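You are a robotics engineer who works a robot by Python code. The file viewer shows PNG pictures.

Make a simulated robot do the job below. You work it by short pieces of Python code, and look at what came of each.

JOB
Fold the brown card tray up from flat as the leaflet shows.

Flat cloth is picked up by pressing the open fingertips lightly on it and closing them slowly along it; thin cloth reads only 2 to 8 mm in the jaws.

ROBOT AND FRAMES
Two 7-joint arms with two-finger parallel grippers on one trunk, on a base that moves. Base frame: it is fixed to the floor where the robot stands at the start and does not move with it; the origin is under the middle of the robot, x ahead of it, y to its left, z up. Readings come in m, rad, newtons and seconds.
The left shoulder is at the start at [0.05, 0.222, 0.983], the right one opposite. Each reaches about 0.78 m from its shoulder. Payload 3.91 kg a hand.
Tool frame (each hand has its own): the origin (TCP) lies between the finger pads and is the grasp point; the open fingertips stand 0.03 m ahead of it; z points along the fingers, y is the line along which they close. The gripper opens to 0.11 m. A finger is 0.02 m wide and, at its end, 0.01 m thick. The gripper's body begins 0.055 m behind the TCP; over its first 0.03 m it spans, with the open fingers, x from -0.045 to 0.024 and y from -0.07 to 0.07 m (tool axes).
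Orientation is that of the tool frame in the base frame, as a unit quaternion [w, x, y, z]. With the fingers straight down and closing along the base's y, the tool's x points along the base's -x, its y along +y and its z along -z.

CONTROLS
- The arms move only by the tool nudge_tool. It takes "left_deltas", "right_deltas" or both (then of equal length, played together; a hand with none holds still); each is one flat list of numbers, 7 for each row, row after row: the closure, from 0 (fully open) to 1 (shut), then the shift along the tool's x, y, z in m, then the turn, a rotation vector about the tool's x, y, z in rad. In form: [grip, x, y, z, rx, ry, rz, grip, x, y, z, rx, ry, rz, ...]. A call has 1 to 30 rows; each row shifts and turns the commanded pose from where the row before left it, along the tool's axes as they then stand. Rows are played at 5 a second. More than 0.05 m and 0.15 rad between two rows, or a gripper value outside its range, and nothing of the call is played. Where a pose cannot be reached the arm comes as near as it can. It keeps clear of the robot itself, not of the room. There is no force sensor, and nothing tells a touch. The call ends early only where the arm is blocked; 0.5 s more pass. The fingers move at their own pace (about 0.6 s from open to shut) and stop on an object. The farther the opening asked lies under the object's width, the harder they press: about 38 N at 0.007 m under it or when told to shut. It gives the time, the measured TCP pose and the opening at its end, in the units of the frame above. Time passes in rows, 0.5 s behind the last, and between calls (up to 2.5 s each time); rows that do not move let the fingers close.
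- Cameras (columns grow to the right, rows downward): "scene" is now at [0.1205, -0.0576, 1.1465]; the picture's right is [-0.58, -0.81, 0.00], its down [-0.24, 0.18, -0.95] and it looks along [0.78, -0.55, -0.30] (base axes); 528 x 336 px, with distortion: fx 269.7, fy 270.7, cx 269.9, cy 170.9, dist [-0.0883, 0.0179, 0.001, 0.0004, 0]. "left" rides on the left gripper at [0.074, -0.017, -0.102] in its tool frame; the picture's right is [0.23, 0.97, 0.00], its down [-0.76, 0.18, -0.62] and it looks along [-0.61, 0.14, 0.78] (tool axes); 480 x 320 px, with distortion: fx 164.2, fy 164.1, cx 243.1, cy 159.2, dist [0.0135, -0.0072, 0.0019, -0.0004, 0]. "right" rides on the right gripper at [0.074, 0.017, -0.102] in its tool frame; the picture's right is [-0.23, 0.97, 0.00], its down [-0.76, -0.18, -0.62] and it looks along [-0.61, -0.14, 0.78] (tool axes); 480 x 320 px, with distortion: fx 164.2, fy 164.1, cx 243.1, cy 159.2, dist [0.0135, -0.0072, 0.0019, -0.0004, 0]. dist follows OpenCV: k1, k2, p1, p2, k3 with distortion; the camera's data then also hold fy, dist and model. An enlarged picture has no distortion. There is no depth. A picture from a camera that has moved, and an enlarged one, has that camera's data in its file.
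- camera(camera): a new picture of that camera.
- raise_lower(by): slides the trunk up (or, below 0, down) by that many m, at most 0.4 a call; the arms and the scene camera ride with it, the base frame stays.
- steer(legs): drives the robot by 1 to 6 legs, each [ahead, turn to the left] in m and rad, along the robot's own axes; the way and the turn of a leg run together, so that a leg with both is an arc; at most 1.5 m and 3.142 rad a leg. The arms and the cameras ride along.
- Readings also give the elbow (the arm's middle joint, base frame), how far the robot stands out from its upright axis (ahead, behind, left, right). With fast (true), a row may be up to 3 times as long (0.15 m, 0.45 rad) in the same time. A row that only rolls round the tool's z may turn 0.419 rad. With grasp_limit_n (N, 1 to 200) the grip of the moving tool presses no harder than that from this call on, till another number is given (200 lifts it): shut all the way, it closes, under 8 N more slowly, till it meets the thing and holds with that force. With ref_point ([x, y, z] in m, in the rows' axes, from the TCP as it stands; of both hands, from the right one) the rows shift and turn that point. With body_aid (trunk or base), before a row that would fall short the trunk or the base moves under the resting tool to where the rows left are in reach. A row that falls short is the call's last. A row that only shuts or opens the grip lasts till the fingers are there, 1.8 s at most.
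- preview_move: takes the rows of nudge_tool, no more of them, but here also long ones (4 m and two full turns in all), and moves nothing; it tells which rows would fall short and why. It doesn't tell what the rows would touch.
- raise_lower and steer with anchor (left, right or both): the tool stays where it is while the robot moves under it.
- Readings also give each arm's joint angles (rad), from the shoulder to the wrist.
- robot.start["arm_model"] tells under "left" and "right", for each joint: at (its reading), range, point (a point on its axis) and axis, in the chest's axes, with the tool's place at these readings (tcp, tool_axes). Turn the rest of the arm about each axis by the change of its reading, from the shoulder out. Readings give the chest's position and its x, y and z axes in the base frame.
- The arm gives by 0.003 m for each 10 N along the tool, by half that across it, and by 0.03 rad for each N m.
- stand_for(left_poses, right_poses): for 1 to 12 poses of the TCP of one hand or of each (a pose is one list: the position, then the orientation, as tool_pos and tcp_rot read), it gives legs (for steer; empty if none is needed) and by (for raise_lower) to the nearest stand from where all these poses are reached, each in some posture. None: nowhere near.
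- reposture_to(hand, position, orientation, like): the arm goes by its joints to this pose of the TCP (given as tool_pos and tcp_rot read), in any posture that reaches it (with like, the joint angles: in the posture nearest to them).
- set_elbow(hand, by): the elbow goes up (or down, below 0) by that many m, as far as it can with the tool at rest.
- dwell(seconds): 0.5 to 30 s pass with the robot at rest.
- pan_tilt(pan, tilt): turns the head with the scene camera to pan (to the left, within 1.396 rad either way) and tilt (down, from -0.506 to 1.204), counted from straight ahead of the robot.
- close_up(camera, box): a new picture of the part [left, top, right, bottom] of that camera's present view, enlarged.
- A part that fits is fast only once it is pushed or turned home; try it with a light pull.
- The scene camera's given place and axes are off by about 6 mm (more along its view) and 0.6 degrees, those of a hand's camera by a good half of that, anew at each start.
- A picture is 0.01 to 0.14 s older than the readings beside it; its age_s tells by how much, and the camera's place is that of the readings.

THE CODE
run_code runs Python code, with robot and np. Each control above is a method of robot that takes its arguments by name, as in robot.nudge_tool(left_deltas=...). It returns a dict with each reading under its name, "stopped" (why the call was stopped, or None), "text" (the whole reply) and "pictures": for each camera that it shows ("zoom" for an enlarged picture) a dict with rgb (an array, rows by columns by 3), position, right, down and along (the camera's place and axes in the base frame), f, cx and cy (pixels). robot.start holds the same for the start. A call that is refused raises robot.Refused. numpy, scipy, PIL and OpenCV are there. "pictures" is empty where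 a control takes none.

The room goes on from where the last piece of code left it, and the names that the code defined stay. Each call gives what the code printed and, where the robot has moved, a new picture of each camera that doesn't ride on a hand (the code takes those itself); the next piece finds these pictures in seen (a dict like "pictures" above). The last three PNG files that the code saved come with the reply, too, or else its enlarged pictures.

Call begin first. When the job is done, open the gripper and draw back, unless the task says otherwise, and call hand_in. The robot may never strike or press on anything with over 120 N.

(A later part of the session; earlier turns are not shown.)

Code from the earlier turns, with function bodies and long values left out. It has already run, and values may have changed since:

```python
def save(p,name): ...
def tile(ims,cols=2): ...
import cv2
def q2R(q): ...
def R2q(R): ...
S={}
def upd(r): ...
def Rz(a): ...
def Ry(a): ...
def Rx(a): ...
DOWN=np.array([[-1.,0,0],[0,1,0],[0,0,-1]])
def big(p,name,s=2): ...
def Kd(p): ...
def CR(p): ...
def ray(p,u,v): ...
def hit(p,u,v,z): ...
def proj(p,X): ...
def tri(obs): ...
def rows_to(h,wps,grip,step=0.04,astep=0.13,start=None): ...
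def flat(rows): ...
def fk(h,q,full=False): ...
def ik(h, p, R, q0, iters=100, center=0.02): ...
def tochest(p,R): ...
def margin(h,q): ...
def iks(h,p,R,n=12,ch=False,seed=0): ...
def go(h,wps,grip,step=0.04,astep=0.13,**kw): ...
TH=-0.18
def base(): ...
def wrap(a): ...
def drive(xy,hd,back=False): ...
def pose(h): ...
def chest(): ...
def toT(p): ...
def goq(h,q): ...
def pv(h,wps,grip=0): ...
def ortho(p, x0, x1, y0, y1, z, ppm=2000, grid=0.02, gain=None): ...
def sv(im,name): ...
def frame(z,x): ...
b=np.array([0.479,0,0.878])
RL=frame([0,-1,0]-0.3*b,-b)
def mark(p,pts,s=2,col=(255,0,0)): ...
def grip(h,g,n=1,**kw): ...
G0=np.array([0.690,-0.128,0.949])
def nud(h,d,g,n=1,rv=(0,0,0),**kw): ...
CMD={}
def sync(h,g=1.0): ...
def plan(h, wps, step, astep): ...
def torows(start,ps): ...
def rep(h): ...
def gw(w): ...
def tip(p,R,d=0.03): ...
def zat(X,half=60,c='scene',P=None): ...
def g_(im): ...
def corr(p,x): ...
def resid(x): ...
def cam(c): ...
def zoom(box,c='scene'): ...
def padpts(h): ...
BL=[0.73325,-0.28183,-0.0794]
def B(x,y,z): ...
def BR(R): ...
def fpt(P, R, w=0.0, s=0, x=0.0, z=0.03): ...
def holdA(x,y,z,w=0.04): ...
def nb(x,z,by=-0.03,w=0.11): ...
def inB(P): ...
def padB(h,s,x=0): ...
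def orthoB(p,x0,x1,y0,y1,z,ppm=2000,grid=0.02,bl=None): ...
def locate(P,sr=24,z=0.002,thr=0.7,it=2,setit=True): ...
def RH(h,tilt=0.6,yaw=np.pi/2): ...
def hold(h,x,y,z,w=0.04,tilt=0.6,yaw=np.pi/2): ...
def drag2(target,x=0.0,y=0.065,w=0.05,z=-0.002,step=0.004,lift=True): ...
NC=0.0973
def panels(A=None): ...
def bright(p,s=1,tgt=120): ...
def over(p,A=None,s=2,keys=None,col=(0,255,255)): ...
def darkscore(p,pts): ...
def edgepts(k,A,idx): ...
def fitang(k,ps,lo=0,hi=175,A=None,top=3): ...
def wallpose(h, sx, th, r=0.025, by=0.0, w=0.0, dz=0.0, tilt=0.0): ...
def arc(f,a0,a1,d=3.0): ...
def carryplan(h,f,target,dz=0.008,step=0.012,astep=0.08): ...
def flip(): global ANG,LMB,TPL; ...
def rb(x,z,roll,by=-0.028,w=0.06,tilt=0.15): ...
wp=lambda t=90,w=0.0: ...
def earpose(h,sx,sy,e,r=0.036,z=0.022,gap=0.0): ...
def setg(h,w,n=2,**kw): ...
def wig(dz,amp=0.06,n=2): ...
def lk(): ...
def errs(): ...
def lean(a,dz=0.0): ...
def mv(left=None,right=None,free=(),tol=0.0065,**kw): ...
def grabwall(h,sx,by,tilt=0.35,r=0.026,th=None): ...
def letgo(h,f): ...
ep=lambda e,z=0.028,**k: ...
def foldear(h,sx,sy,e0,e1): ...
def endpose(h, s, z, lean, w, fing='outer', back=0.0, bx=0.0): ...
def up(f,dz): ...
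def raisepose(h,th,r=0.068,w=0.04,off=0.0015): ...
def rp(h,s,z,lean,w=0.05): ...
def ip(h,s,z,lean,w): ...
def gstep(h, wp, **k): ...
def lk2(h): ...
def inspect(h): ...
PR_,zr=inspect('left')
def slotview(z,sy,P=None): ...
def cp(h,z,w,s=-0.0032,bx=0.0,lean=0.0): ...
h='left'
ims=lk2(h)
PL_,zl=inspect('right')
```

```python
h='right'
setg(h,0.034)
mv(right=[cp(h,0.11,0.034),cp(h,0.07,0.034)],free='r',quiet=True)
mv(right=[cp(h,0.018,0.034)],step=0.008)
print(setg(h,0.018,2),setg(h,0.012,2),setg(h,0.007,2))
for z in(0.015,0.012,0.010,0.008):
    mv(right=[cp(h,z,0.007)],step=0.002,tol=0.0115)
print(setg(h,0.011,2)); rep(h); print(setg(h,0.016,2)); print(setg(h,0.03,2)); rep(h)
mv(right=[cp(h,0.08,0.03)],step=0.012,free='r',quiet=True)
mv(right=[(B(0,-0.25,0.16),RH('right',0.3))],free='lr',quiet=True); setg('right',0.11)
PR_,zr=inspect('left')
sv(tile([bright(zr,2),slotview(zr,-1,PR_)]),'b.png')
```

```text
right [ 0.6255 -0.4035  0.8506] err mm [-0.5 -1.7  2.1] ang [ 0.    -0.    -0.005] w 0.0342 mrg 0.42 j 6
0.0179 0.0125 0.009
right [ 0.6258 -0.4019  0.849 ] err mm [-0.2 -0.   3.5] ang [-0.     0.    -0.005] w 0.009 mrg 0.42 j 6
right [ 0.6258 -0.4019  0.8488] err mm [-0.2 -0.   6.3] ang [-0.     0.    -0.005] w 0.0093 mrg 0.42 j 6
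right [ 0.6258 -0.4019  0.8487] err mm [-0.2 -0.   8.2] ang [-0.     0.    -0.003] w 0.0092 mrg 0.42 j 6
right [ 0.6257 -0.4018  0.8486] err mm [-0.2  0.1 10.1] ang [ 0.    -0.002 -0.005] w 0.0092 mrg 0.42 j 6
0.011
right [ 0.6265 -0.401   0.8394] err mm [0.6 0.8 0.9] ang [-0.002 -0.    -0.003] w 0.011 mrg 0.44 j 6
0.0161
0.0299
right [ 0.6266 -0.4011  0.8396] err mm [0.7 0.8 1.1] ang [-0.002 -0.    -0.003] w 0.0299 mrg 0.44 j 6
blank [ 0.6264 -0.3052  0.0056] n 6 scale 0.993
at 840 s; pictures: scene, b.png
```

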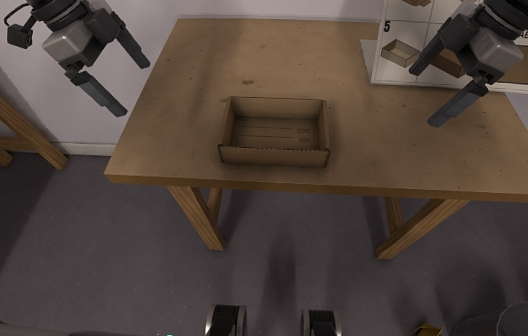

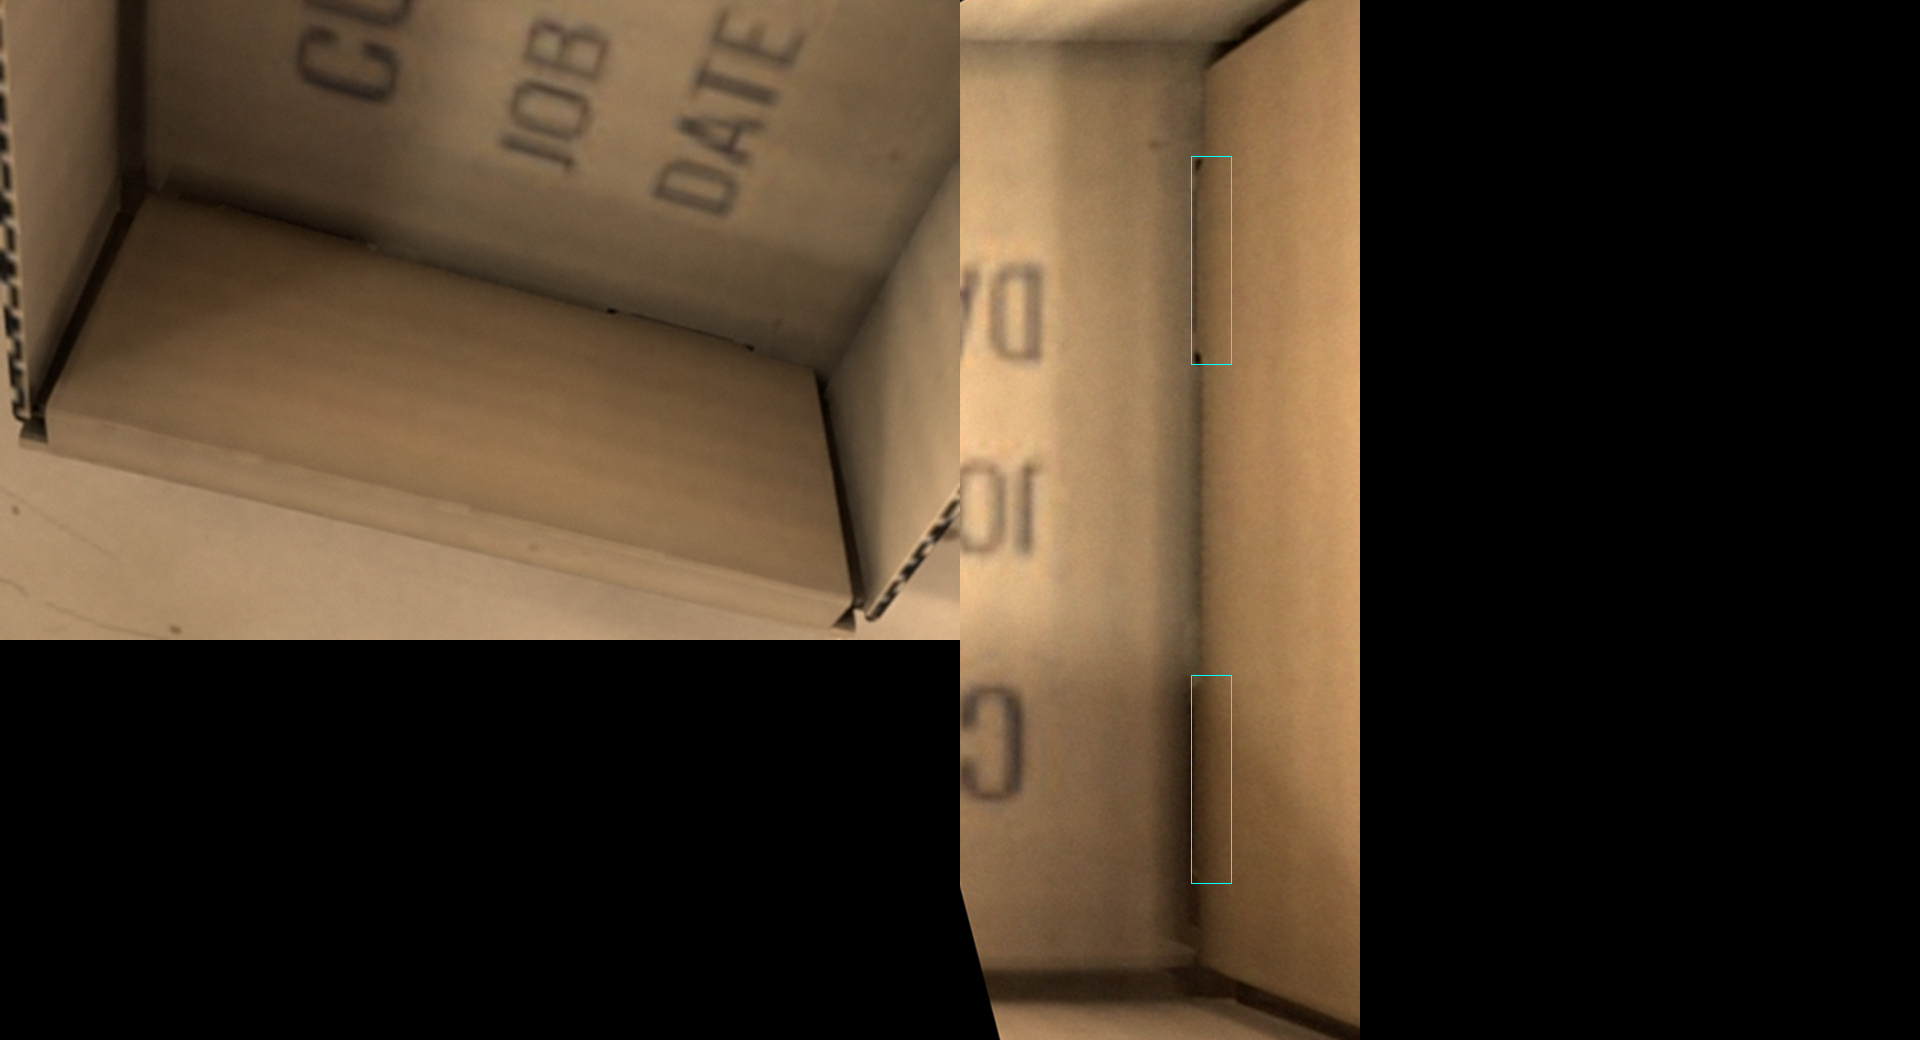

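```python
d=zat(B(0,0,0.02),100); locate(d)
def presstop(h):
    sy=1 if h=='left' else -1
    f=lambda z:fpt(B(0,sy*(NC-0.0135),z),RH(h,0.0),0.05)
    setg(h,0.05)
    mv(**{h:[f(0.10),f(0.068)]},free='lr',quiet=True)
    zs=[]
    for z in(0.060,0.057,0.055,0.053,0.051,0.0495):
        mv(**{h:[f(z)]},step=0.002,quiet=True,tol=0.009); zs.append(round(padB(h,0)[2]*1000,1))
        if zs[-1]-z*1000>5.5: break
    print(h,zs)
    mv(**{h:[f(0.062)]},step=0.004,quiet=True)
    mv(**{h:[f(0.10),(B(0,sy*0.25,0.16),RH(h,0.3))]},free='lr',quiet=True); setg(h,0.11)
presstop('left'); presstop('right')
PL_,zl=inspect('right'); PR_,zr=inspect('left')
sv(tile([bright(zl,2),bright(zr,2)],1),'a.png'); sv(tile([slotview(zl,1,PL_),slotview(zr,-1,PR_)]),'b.png')
d=zat(B(0,0,0.02),75); sv(bright(d,2),'c.png')
```

```text
blank [ 0.6261 -0.3072  0.003 ] n 6 scale 1.0
left [np.float64(59.5), np.float64(57.4), np.float64(55.8), np.float64(54.8), np.float64(54.5), np.float64(54.4)]
right [np.float64(59.9), np.float64(56.4), np.float64(56.2), np.float64(56.0), np.float64(54.7), np.float64(54.4)]
blank [ 0.6273 -0.3085  0.0438] n 3 scale 1.042
blank [ 0.6256 -0.3063  0.0052] n 6 scale 0.996
at 874 s; pictures: scene, a.png, b.png, c.png
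```

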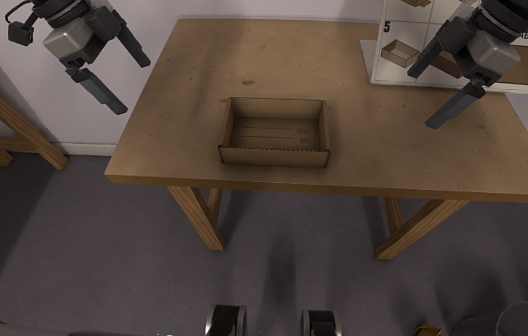

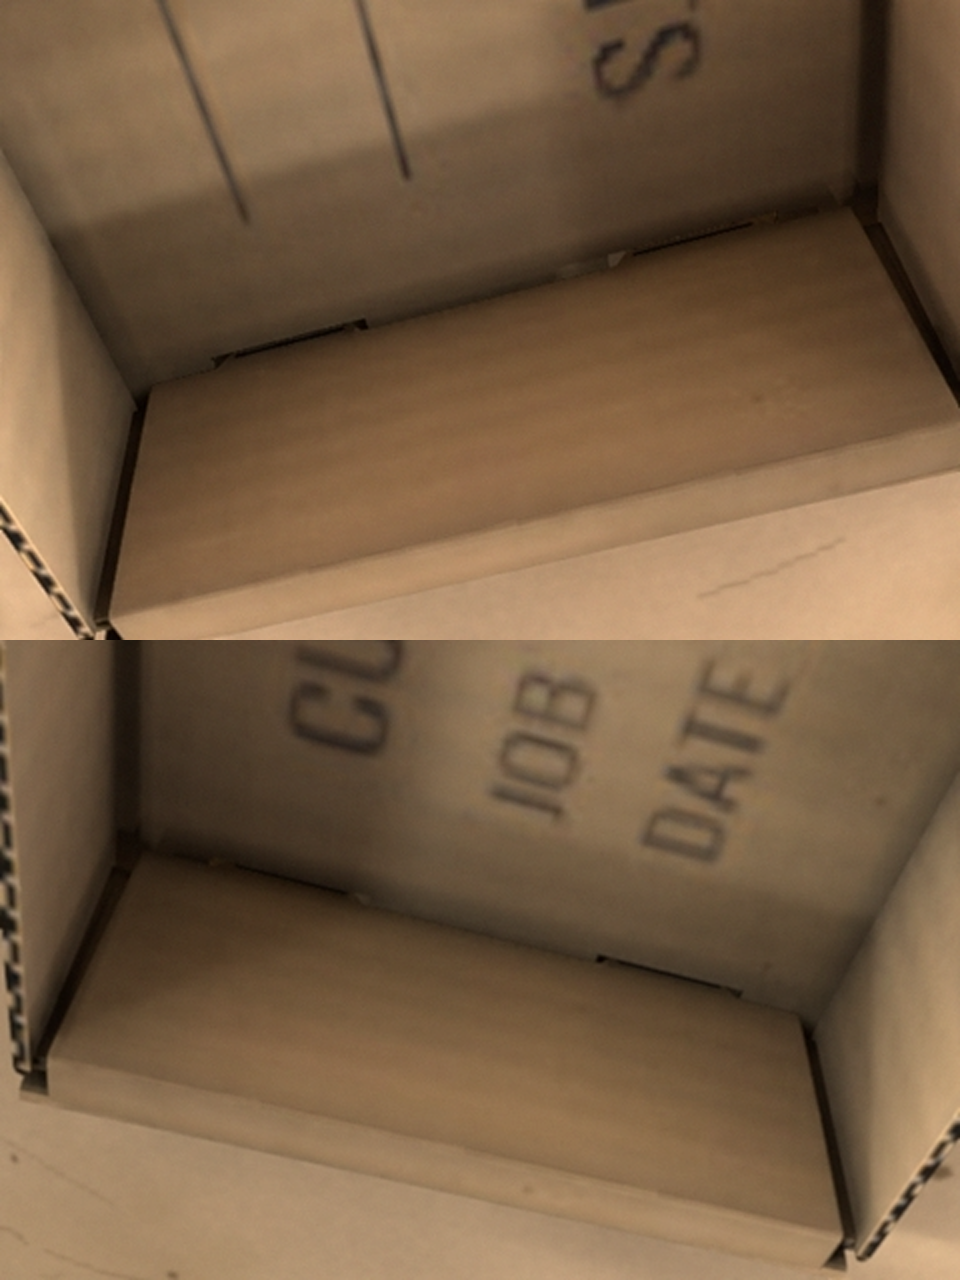

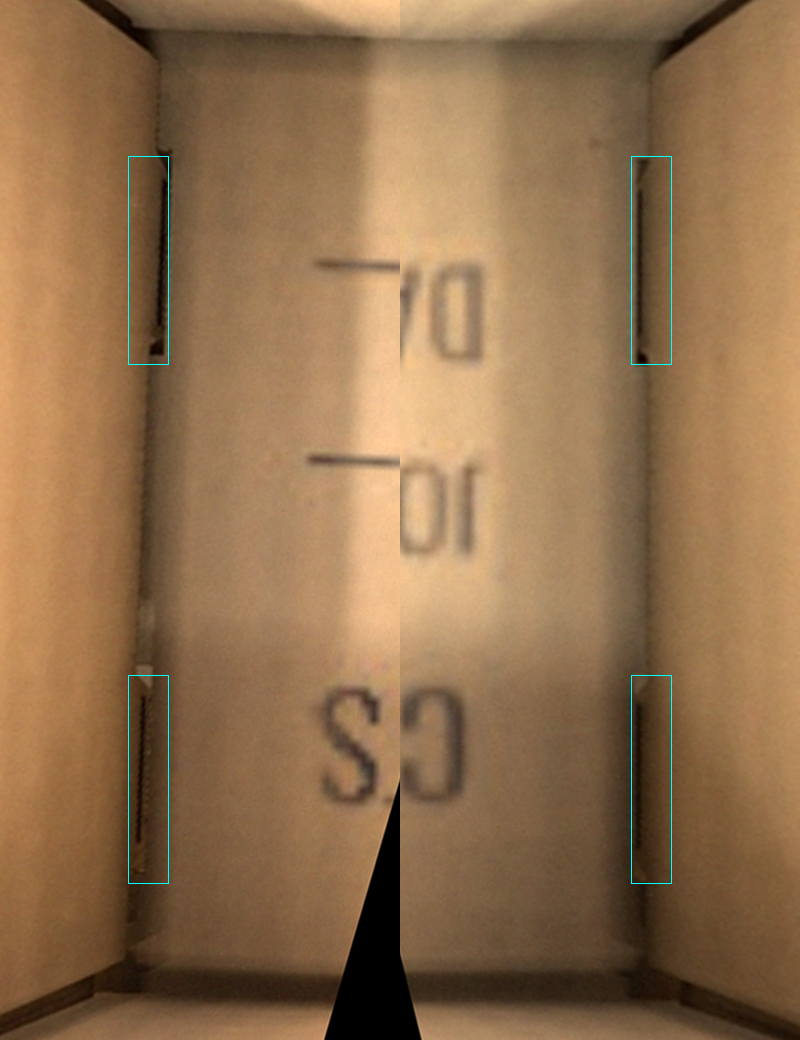

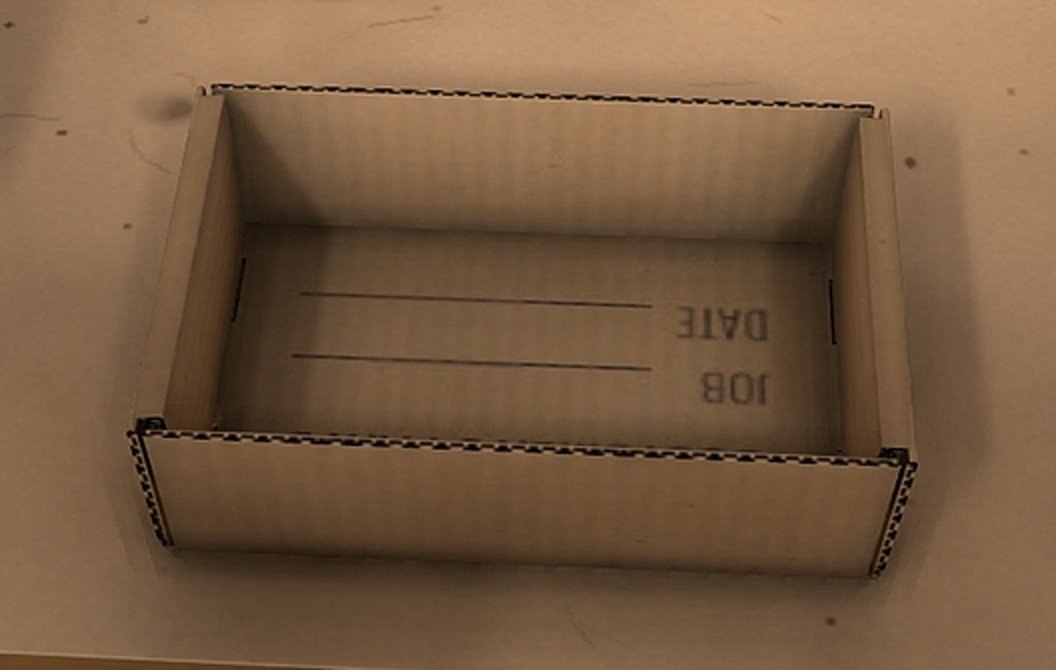

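```python
def pulltest(h):
    o='left' if h=='right' else 'right'; sy=1 if h=='left' else -1
    setg(o,0.04); setg(h,0.034)
    mv(**{o:[hold(o,0,-sy*0.04,0.11,0.04,0.3),hold(o,0,-sy*0.03,0.07,0.04,0.3)],h:[cp(h,0.11,0.034),cp(h,0.07,0.034)]},free='lr',quiet=True)
    mv(**{o:[hold(o,0,-sy*0.025,0.010,0.04,0.3)],h:[cp(h,0.02,0.034)]},step=0.008,quiet=True)
    mv(**{o:[hold(o,0,-sy*0.025,-0.003,0.04,0.3)]},step=0.003,tol=0.009)
    print(setg(h,0.016,2),setg(h,0.0088,2))
    for z in(0.023,0.026,0.030):
        mv(**{h:[cp(h,z,0.0088)]},step=0.002)
    setg(h,0.03)
    mv(**{o:[hold(o,0,-sy*0.03,0.07,0.04,0.3)],h:[cp(h,0.08,0.03)]},step=0.01,quiet=True,free='lr')
    mv(**{o:[hold(o,0,-sy*0.04,0.11,0.04,0.3),(B(0,-sy*0.25,0.16),RH(o,0.3))],h:[cp(h,0.12,0.03),(B(0,sy*0.25,0.16),RH(h,0.3))]},quiet=True,free='lr')
pulltest('left'); pulltest('right')
setg('left',0.11); setg('right',0.11)
PL_,zl=inspect('right'); PR_,zr=inspect('left')
sv(tile([bright(zl,2),bright(zr,2)],1),'a.png')
d=zat(B(0,0,0.02),75); sv(bright(d,2),'c.png')
```

```text
right [ 0.6253 -0.3313  0.8354] err mm [-0.9  0.2  6.3] ang [-0.005  0.002  0.001] w 0.0397 mrg 0.71 j 6
0.0165 0.0096
left [ 0.6258 -0.2127  0.8508] err mm [-0.   0.4 -2.7] ang [ 0.004 -0.004  0.001] w 0.0096 mrg 0.6 j 6
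left [ 0.6261 -0.2124  0.8536] err mm [ 0.3  0.7 -2.9] ang [ 0.002 -0.004  0.001] w 0.0097 mrg 0.6 j 6
left [ 0.6267 -0.2136  0.857 ] err mm [ 0.8 -0.5 -3.5] ang [ 0.002 -0.004  0.001] w 0.0099 mrg 0.59 j 6
left [ 0.6259 -0.2835  0.8341] err mm [-0.2 -0.6  5. ] ang [ 0.     0.002 -0.001] w 0.0401 mrg 0.78 j 6
0.0161 0.0102
right [ 0.6261 -0.4008  0.8543] err mm [-0.3  0.5  0.8] ang [-0.     0.004 -0.001] w 0.0101 mrg 0.38 j 6
right [ 0.6256 -0.4019  0.8574] err mm [-0.8 -0.6  0.9] ang [-0.     0.004 -0.001] w 0.0102 mrg 0.38 j 6
right [ 0.6261 -0.4018  0.8605] err mm [-0.3 -0.5  0. ] ang [-0.     0.004 -0.001] w 0.0102 mrg 0.37 j 6
at 929 s; pictures: scene, a.png, c.png
```

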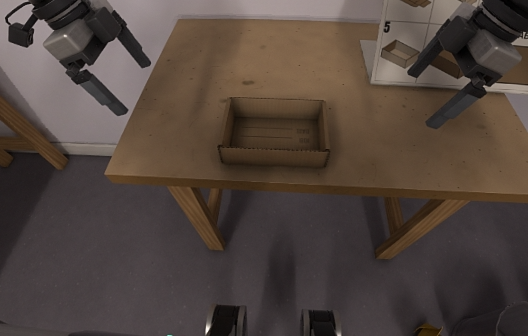

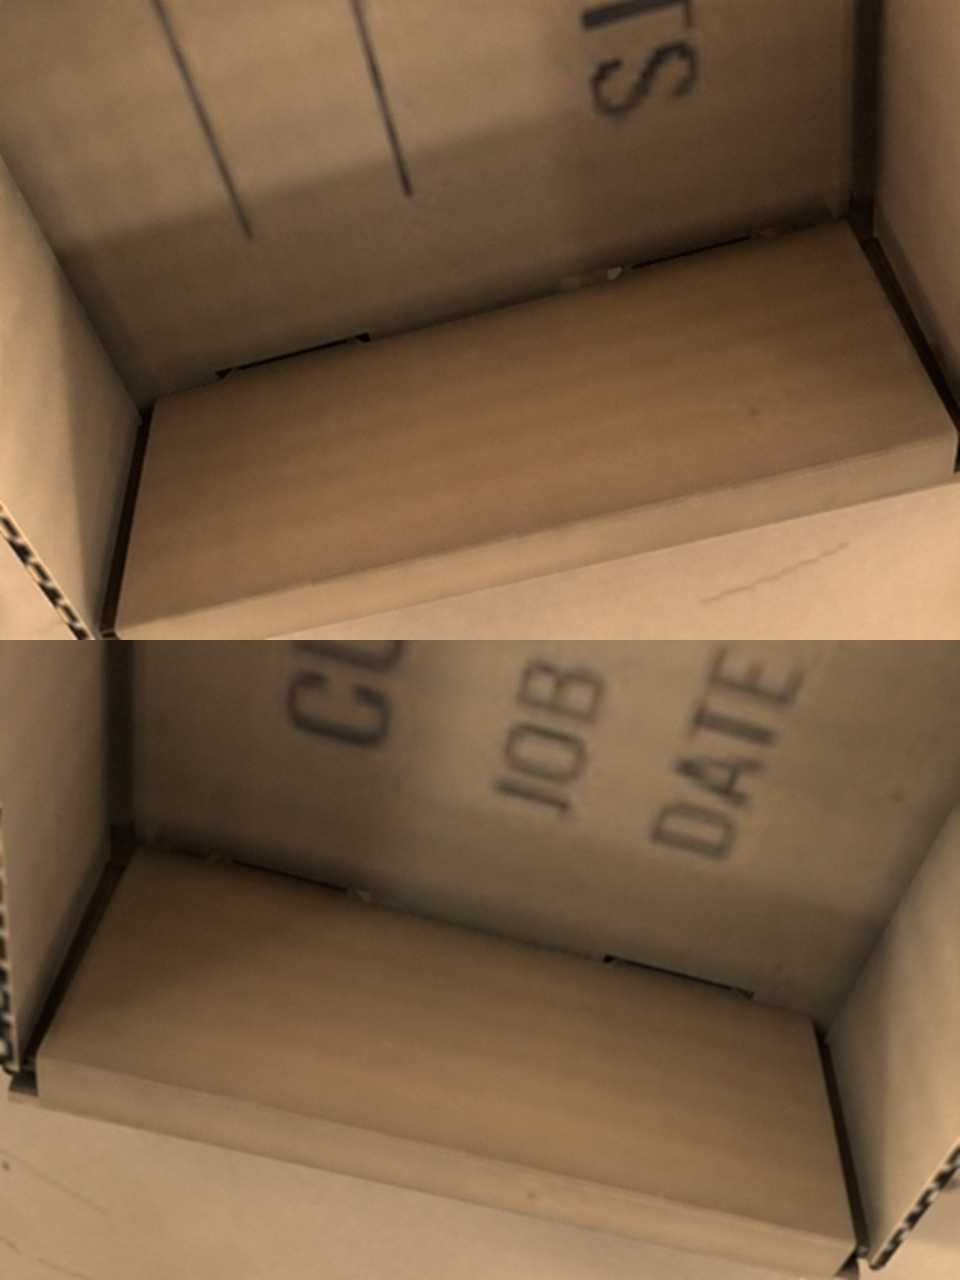

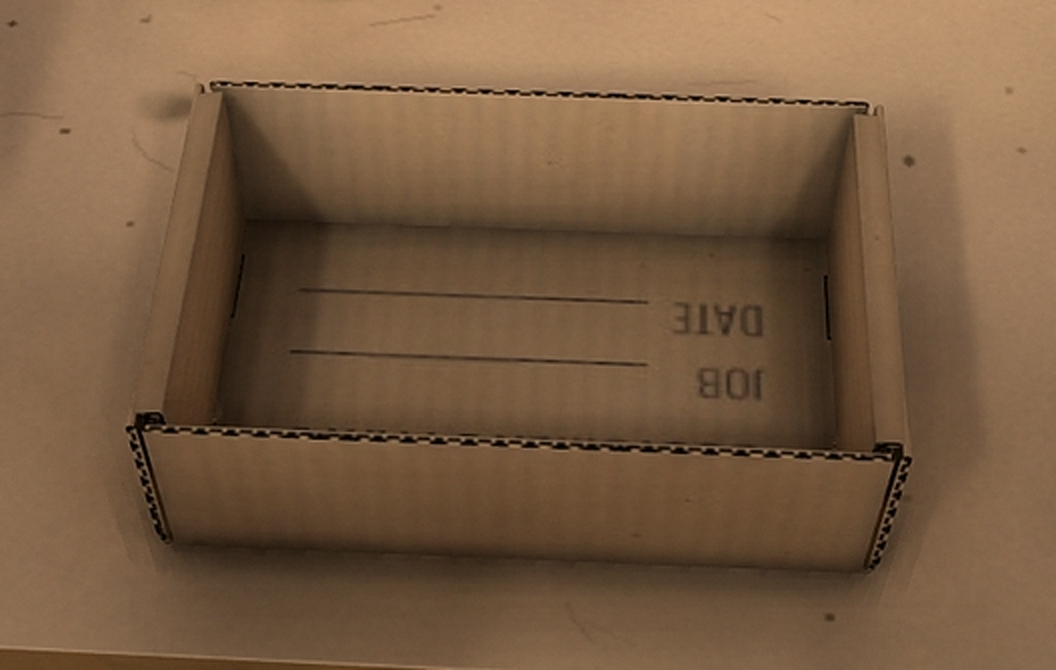

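```python
d=zat(B(0,0,0.02),100); locate(d)
presstop('left')
h='right'
setg(h,0.034)
mv(right=[cp(h,0.11,0.034),cp(h,0.07,0.034)],free='r',quiet=True)
mv(right=[cp(h,0.024,0.034)],step=0.008,quiet=True)
print(setg(h,0.016,2),setg(h,0.006,2))
f=lambda:cp(h,0.024,0.006)
mv(right=[up(f,0.015)],step=0.005)
a=zat(B(0,0,0.02),100)
mv(right=carryplan(h,f,[0.645,-0.715,0.0],dz=0.015,step=0.015))
mv(right=[f()],step=0.003)
setg(h,0.016,2); setg(h,0.034,2)
mv(right=[cp(h,0.085,0.034)],step=0.012,free='r',quiet=True)
mv(right=[(B(-0.02,-0.12,0.19),Rz(0.5)@DOWN)],free='r',quiet=True)
robot.pan_tilt(pan=-0.5,tilt=0.8)
d=zat(B(0,0,0.02),80); locate(d)
sv(tile([bright(a),over(d,{'ol':89,'sl':90,'il':91,'or':89,'sr':90,'ir':91},s=1)]),'a.png')
```

```text
blank [ 0.6259 -0.3068  0.0064] n 8 scale 0.993
left [np.float64(61.1), np.float64(58.9), np.float64(55.7), np.float64(55.6), np.float64(55.4), np.float64(56.3)]
0.016 0.0091
right [ 0.6266 -0.4007  0.869 ] err mm [ 0.   0.2 -0.5] ang [ 0.    -0.002 -0.001] w 0.0091 mrg 0.37 j 6
right [ 0.6463 -0.8097  0.8697] err mm [ 1.3 -0.6  0.2] ang [ 0.    -0.002  0.006] w 0.0091 mrg 0.51 j 6
right [ 0.6454 -0.8094  0.8529] err mm [ 0.4 -0.3 -1.6] ang [ 0.002 -0.002  0.006] w 0.0091 mrg 0.54 j 6
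blank [ 0.6447 -0.7159  0.0202] n 5 scale 1.0
at 966 s; pictures: scene, a.png
```

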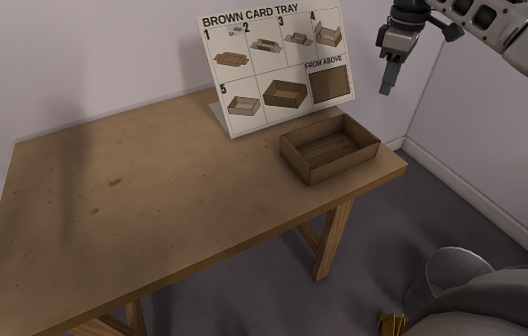

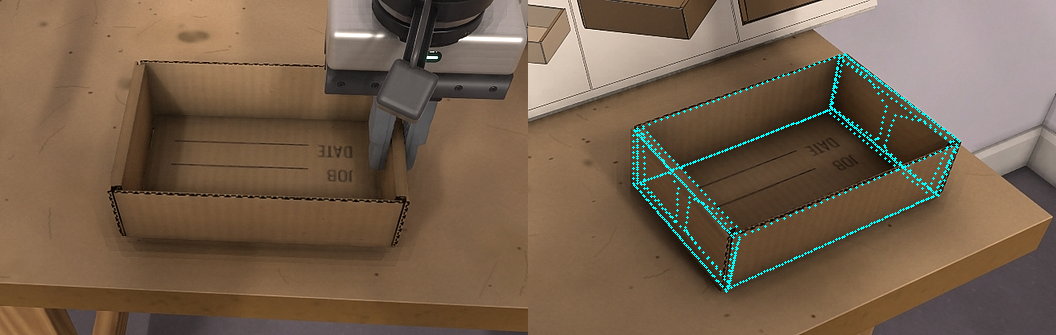

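```python
h='right'
f=lambda z:fpt(B(0,-(NC-0.0135),z),RH(h,0.0),0.05)
setg(h,0.05)
mv(right=[f(0.11),f(0.068)],free='r',quiet=True)
for z in(0.058,0.054,0.051):
    mv(right=[f(z)],step=0.002,quiet=True,tol=0.009); print(padB(h,0).round(4))
mv(right=[f(0.062)],step=0.004,quiet=True)
mv(right=[f(0.12),([0.52,-0.66,1.03],Rz(0.5)@Ry(-0.1)@DOWN)],left=[([0.55,-0.08,1.03],Rz(-0.6)@Ry(-0.2)@DOWN)],free='lr')
robot.pan_tilt(pan=-0.3,tilt=0.6)
P=cam('scene'); big(P,'a.png')
robot.pan_tilt(pan=-0.9,tilt=1.15); Pf=cam('scene'); big(Pf,'b.png')
```

```text
[ 0.0004 -0.084   0.0587]
[ 0.0005 -0.0846  0.0557]
[ 0.0006 -0.0846  0.0556]
left [ 0.5498 -0.0809  1.0305] err mm [-0.2 -0.9  0.5] ang [ 0.003  0.004 -0.003] w 0.1093 mrg 0.35 j 6
right [ 0.5212 -0.6603  1.031 ] err mm [ 1.2 -0.3  1. ] ang [-0.006 -0.001 -0.001] w 0.0501 mrg 0.24 j 6
at 978 s; pictures: scene, a.png, b.png
```

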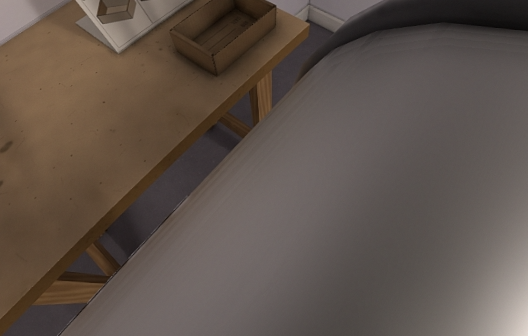

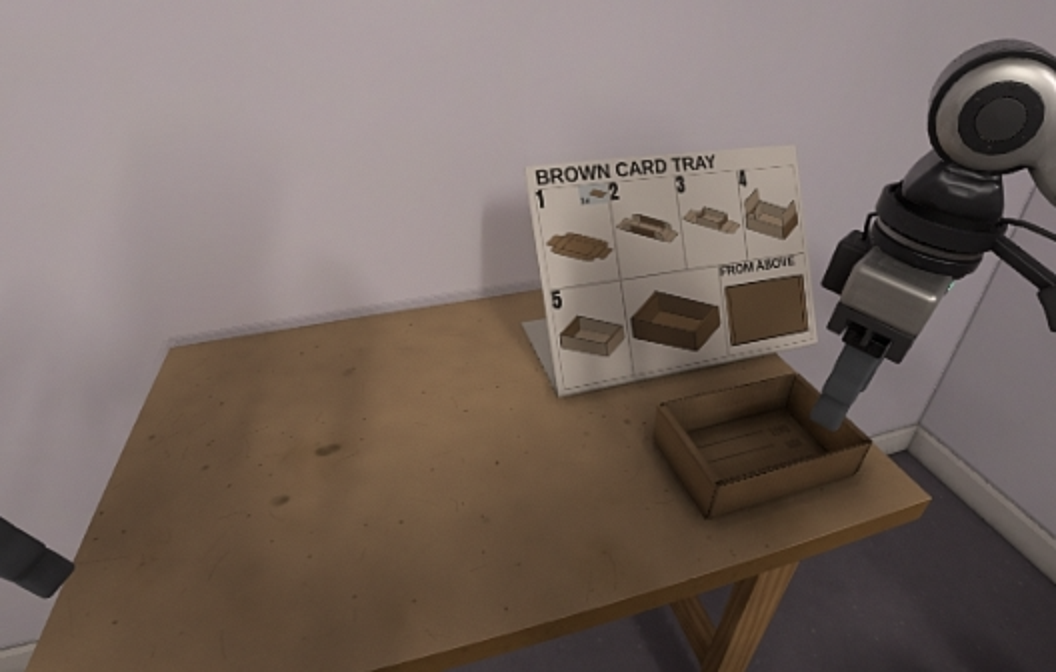

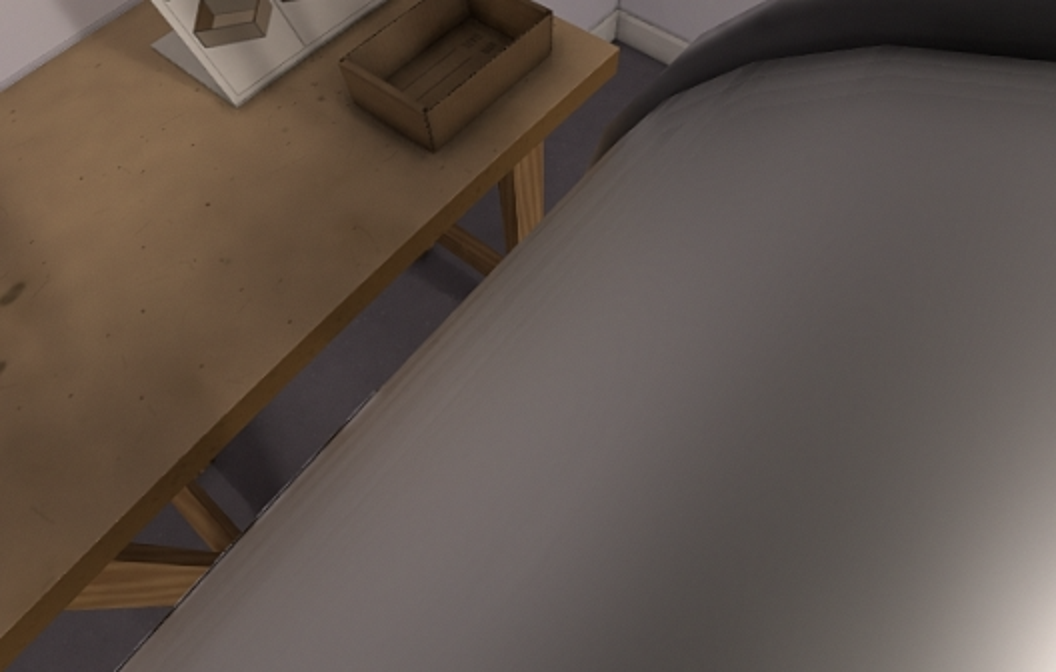

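```python
bl_,br_=hit(P,560/2-.25,396/2-.25,0.801),hit(P,818/2-.25,342/2-.25,0.801); print(bl_,br_)
upd(robot.steer(legs=[[0,-0.767],[0.154,0],[0,0.42]])); sync('left'); sync('right'); print(chest()[0],base()[1]-TH)
robot.pan_tilt(pan=0.2,tilt=0.7)
yawL=np.arctan2((br_-bl_)[0],-(br_-bl_)[1]); print('yaw',yawL)
RLy=Rz(yawL)@RL
GA=bl_+Rz(yawL)@np.array([0.082,0.001,0.148]); print(GA)
setg('left',0.07)
mv(left=[([0.78,-0.36,1.03],Rz(-0.9)@Ry(-0.7)@DOWN),(GA+Rz(yawL)@[0,0.055,0.008],RLy)],free='l')
PL=cam('left')
sv(mark(PL,[bl_+Rz(yawL)@b*t+[0,0,0.002] for t in np.linspace(0,0.3,11)]),'a.png')
```

```text
[ 0.81705077 -0.53270553  0.801     ] [ 0.82070248 -0.95767852  0.801     ]
[ 0.2757073  -0.42815769  1.1371    ] -0.15819102839312066
yaw 0.008592597360914268
[ 0.89903915 -0.53100098  0.949     ]
left [ 0.8989 -0.4767  0.9573] err mm [ 0.3 -0.7  0.3] ang [-0.     0.003  0.   ] w 0.0704 mrg 0.51 j 5
at 990 s; pictures: scene, a.png
```

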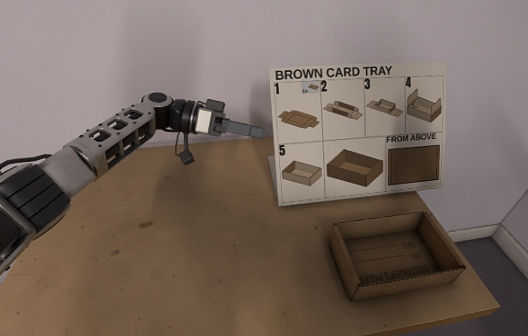

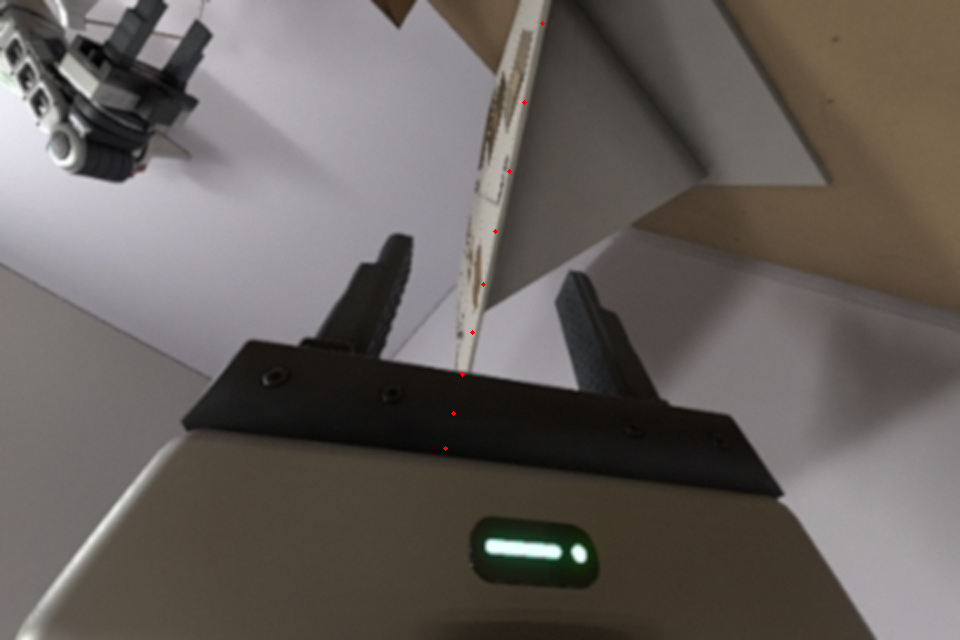

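```python
path=[([0.84,-0.38,0.950],RL),([0.815,-0.15,0.950],RL),(G0+[0,0,0.001],RL)]
t=robot.preview_move(left_deltas=flat(torows(CMD['left'],plan('left',[(GA,RLy)]+path,0.04,0.12))))['text']; print(t)
assert 'short' not in t
mv(left=[(GA,RLy)],step=0.015)
print(setg('left',0.0,3,grasp_limit_n=30))
mv(left=path[:1],step=0.012); a=cam('scene')
mv(left=path[1:2],step=0.012); b2=cam('scene')
sv(tile([a,b2]),'a.png')
```

```text
every row is in reach
left [ 0.8997 -0.5297  0.9467] err mm [ 0.6  1.3 -2.3] ang [-0.002  0.001  0.   ] w 0.0704 mrg 0.56 j 5
0.0027
left [ 0.8409 -0.38    0.949 ] err mm [ 0.9  0.  -1. ] ang [-0.006  0.004  0.007] w 0.0027 mrg 0.4 j 5
left [ 0.8132 -0.15    0.9495] err mm [-1.8 -0.  -0.5] ang [-0.004  0.006  0.007] w 0.0027 mrg 0.23 j 5
at 1001 s; pictures: scene, a.png
```

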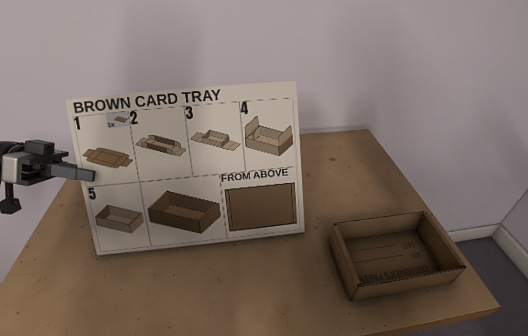

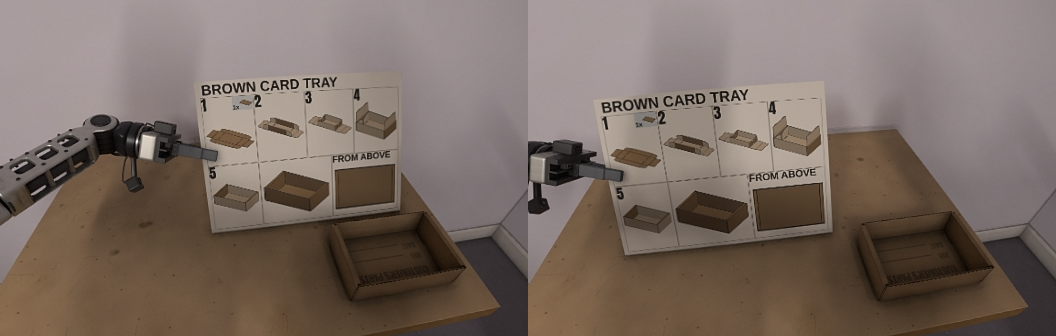

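```python
mv(left=[(G0,RL)],step=0.01)
setg('left',0.06,3,grasp_limit_n=200)
mv(left=[(G0+[0,0.07,0.015],RL)],step=0.015,free='l')
mv(left=[([0.62,-0.03,1.12],Rz(-0.9)@Ry(-0.5)@DOWN)],free='l')
robot.pan_tilt(pan=0.25,tilt=0.8)
P=cam('scene')
sv(mark(P,[[0.6066,-0.1287,0.801],[0.6095,-0.5556,0.801],[0.7538,-0.1303,1.0664],[0.7508,-0.5499,1.0694]]),'a.png')
```

```text
left [ 0.6898 -0.1273  0.9513] err mm [-0.2  0.7  2.3] ang [-0.001  0.004  0.01 ] w 0.0027 mrg 0.3 j 5
left [ 0.6903 -0.0579  0.9651] err mm [0.3 0.1 1.1] ang [-0.002 -0.004 -0.   ] w 0.0597 mrg 0.13 j 6
left [ 0.6191 -0.0301  1.1188] err mm [-0.9 -0.1 -1.2] ang [ 0.005 -0.001  0.007] w 0.0597 mrg -0.01 j 6
at 1010 s; pictures: scene, a.png
```

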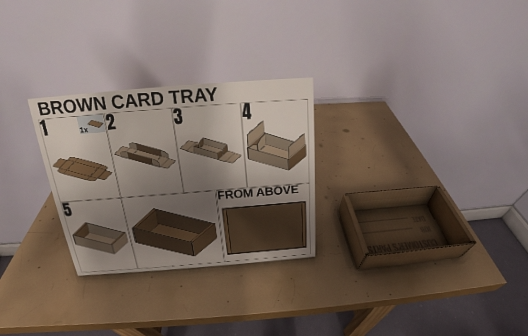

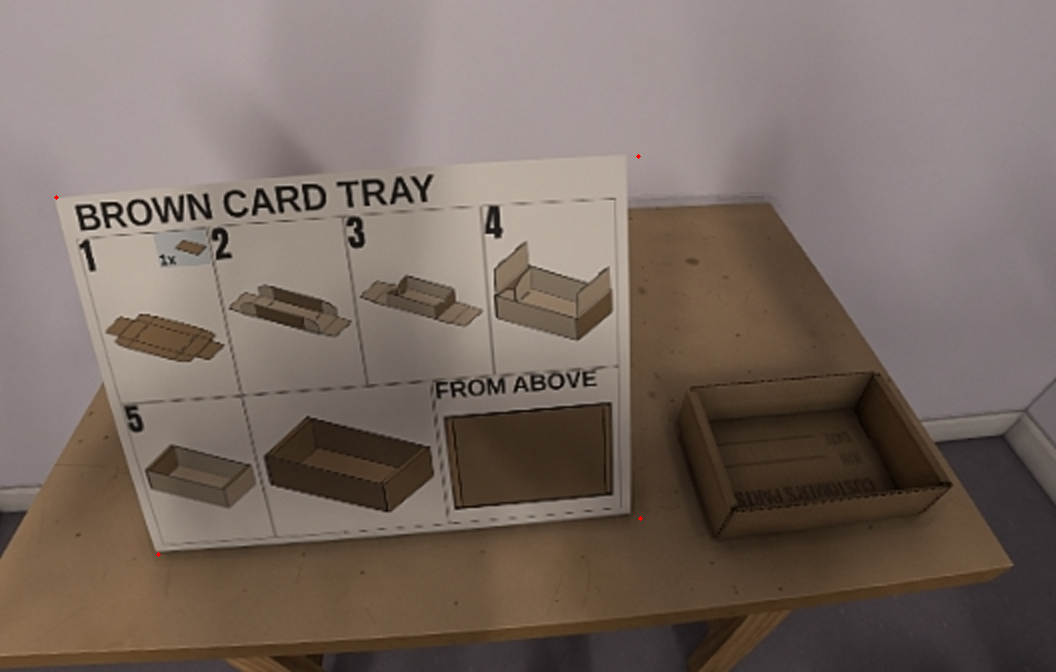

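```python
setg('right',0.11); setg('left',0.11)
try:
    mv(right=[([0.58,-0.76,1.03],DOWN),([0.69,-0.725,0.97],DOWN)],free='r')
    P=cam('right'); z=zat(B(0,0,0.025),100,'right',P); sv(bright(z,2),'a.png')
    mv(right=[([0.58,-0.78,1.06],DOWN)],free='r')
except RuntimeError as e: print(e)
upd(robot.steer(legs=[[-0.15,0]])); sync('left'); sync('right')
upd(robot.dwell(seconds=10))
robot.pan_tilt(pan=0.1,tilt=0.7)
d=zat(B(0,0,0.025),55); sv(bright(d,2),'b.png'); locate(d)
for k in('wn','wf'): fitang(k,[d],60,120)
print(pose('left')[0],pose('right')[0],S['left_gripper_width'],S['right_gripper_width'])
```

```text
right [ 0.6901 -0.7254  0.9681] err mm [ 0.1 -0.4 -1.9] ang [-0.001  0.006  0.006] w 0.1102 mrg 0.29 j 6
right [ 0.578  -0.7789  1.0605] err mm [-2.   1.1  0.5] ang [-0.     0.002  0.006] w 0.1102 mrg 0.17 j 6
blank [ 0.6445 -0.7157  0.0221] n 5 scale 0.99
wn [(89, 0.06), (109, 0.003), (96, 0.003)]
wf [(85, 0.18), (103, 0.001), (109, 0.0)]
[0.47626146 0.02141081 1.1184    ] [ 0.43580892 -0.72763318  1.0603    ] 0.1105 0.1102
at 1029 s; pictures: scene, a.png, b.png
```

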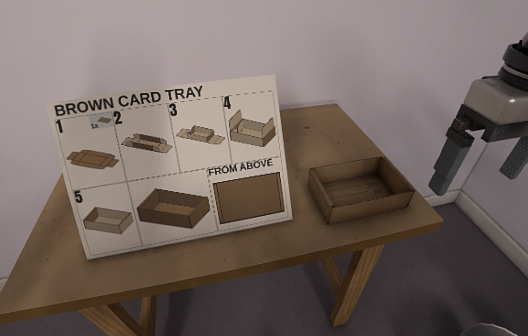

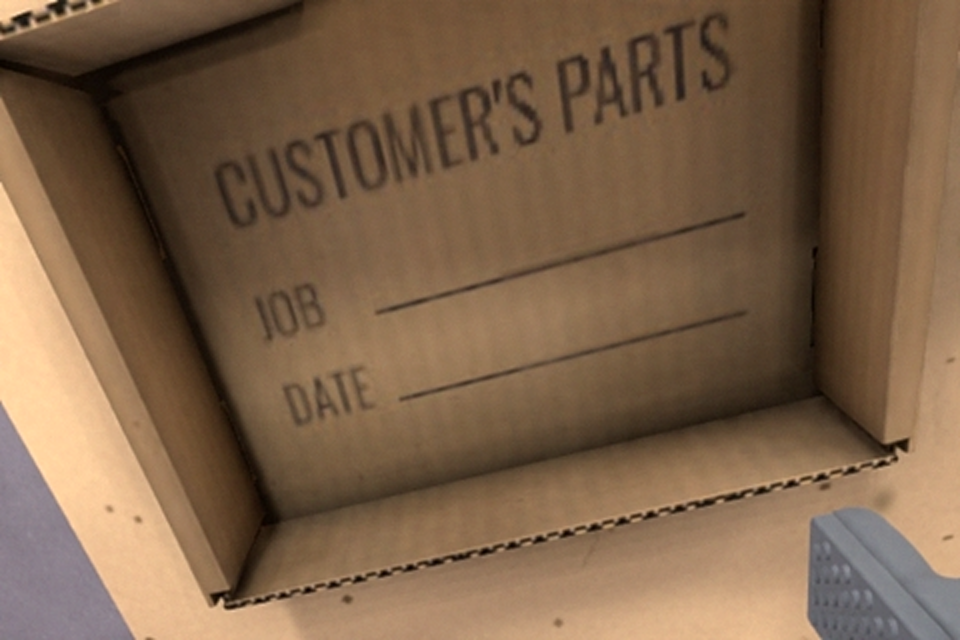

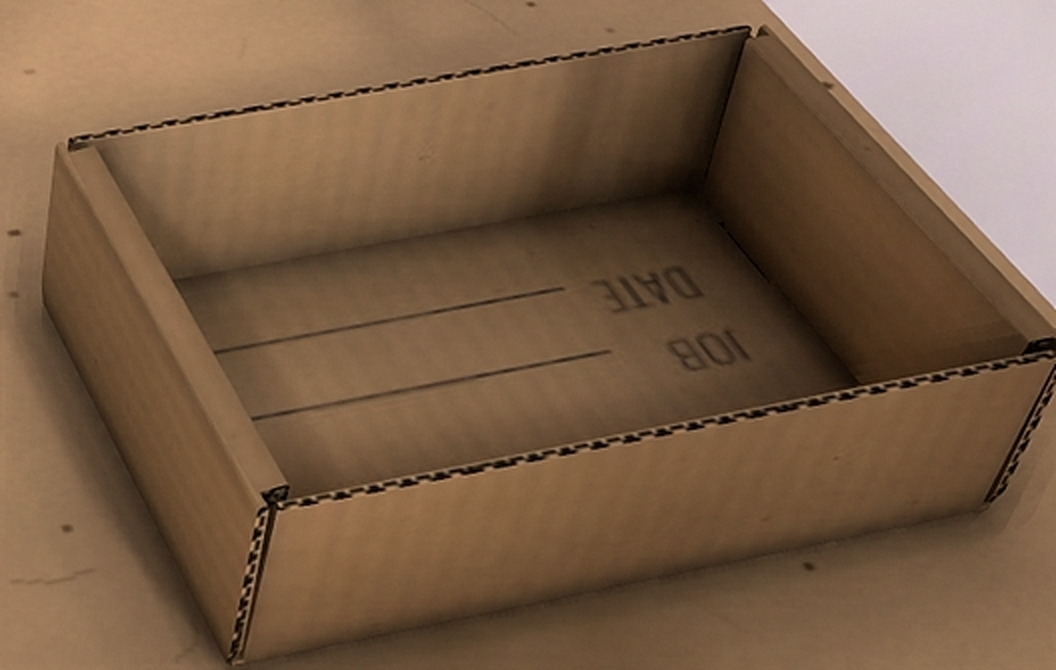

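Request:
hand_in()

```text
Handed in.
```

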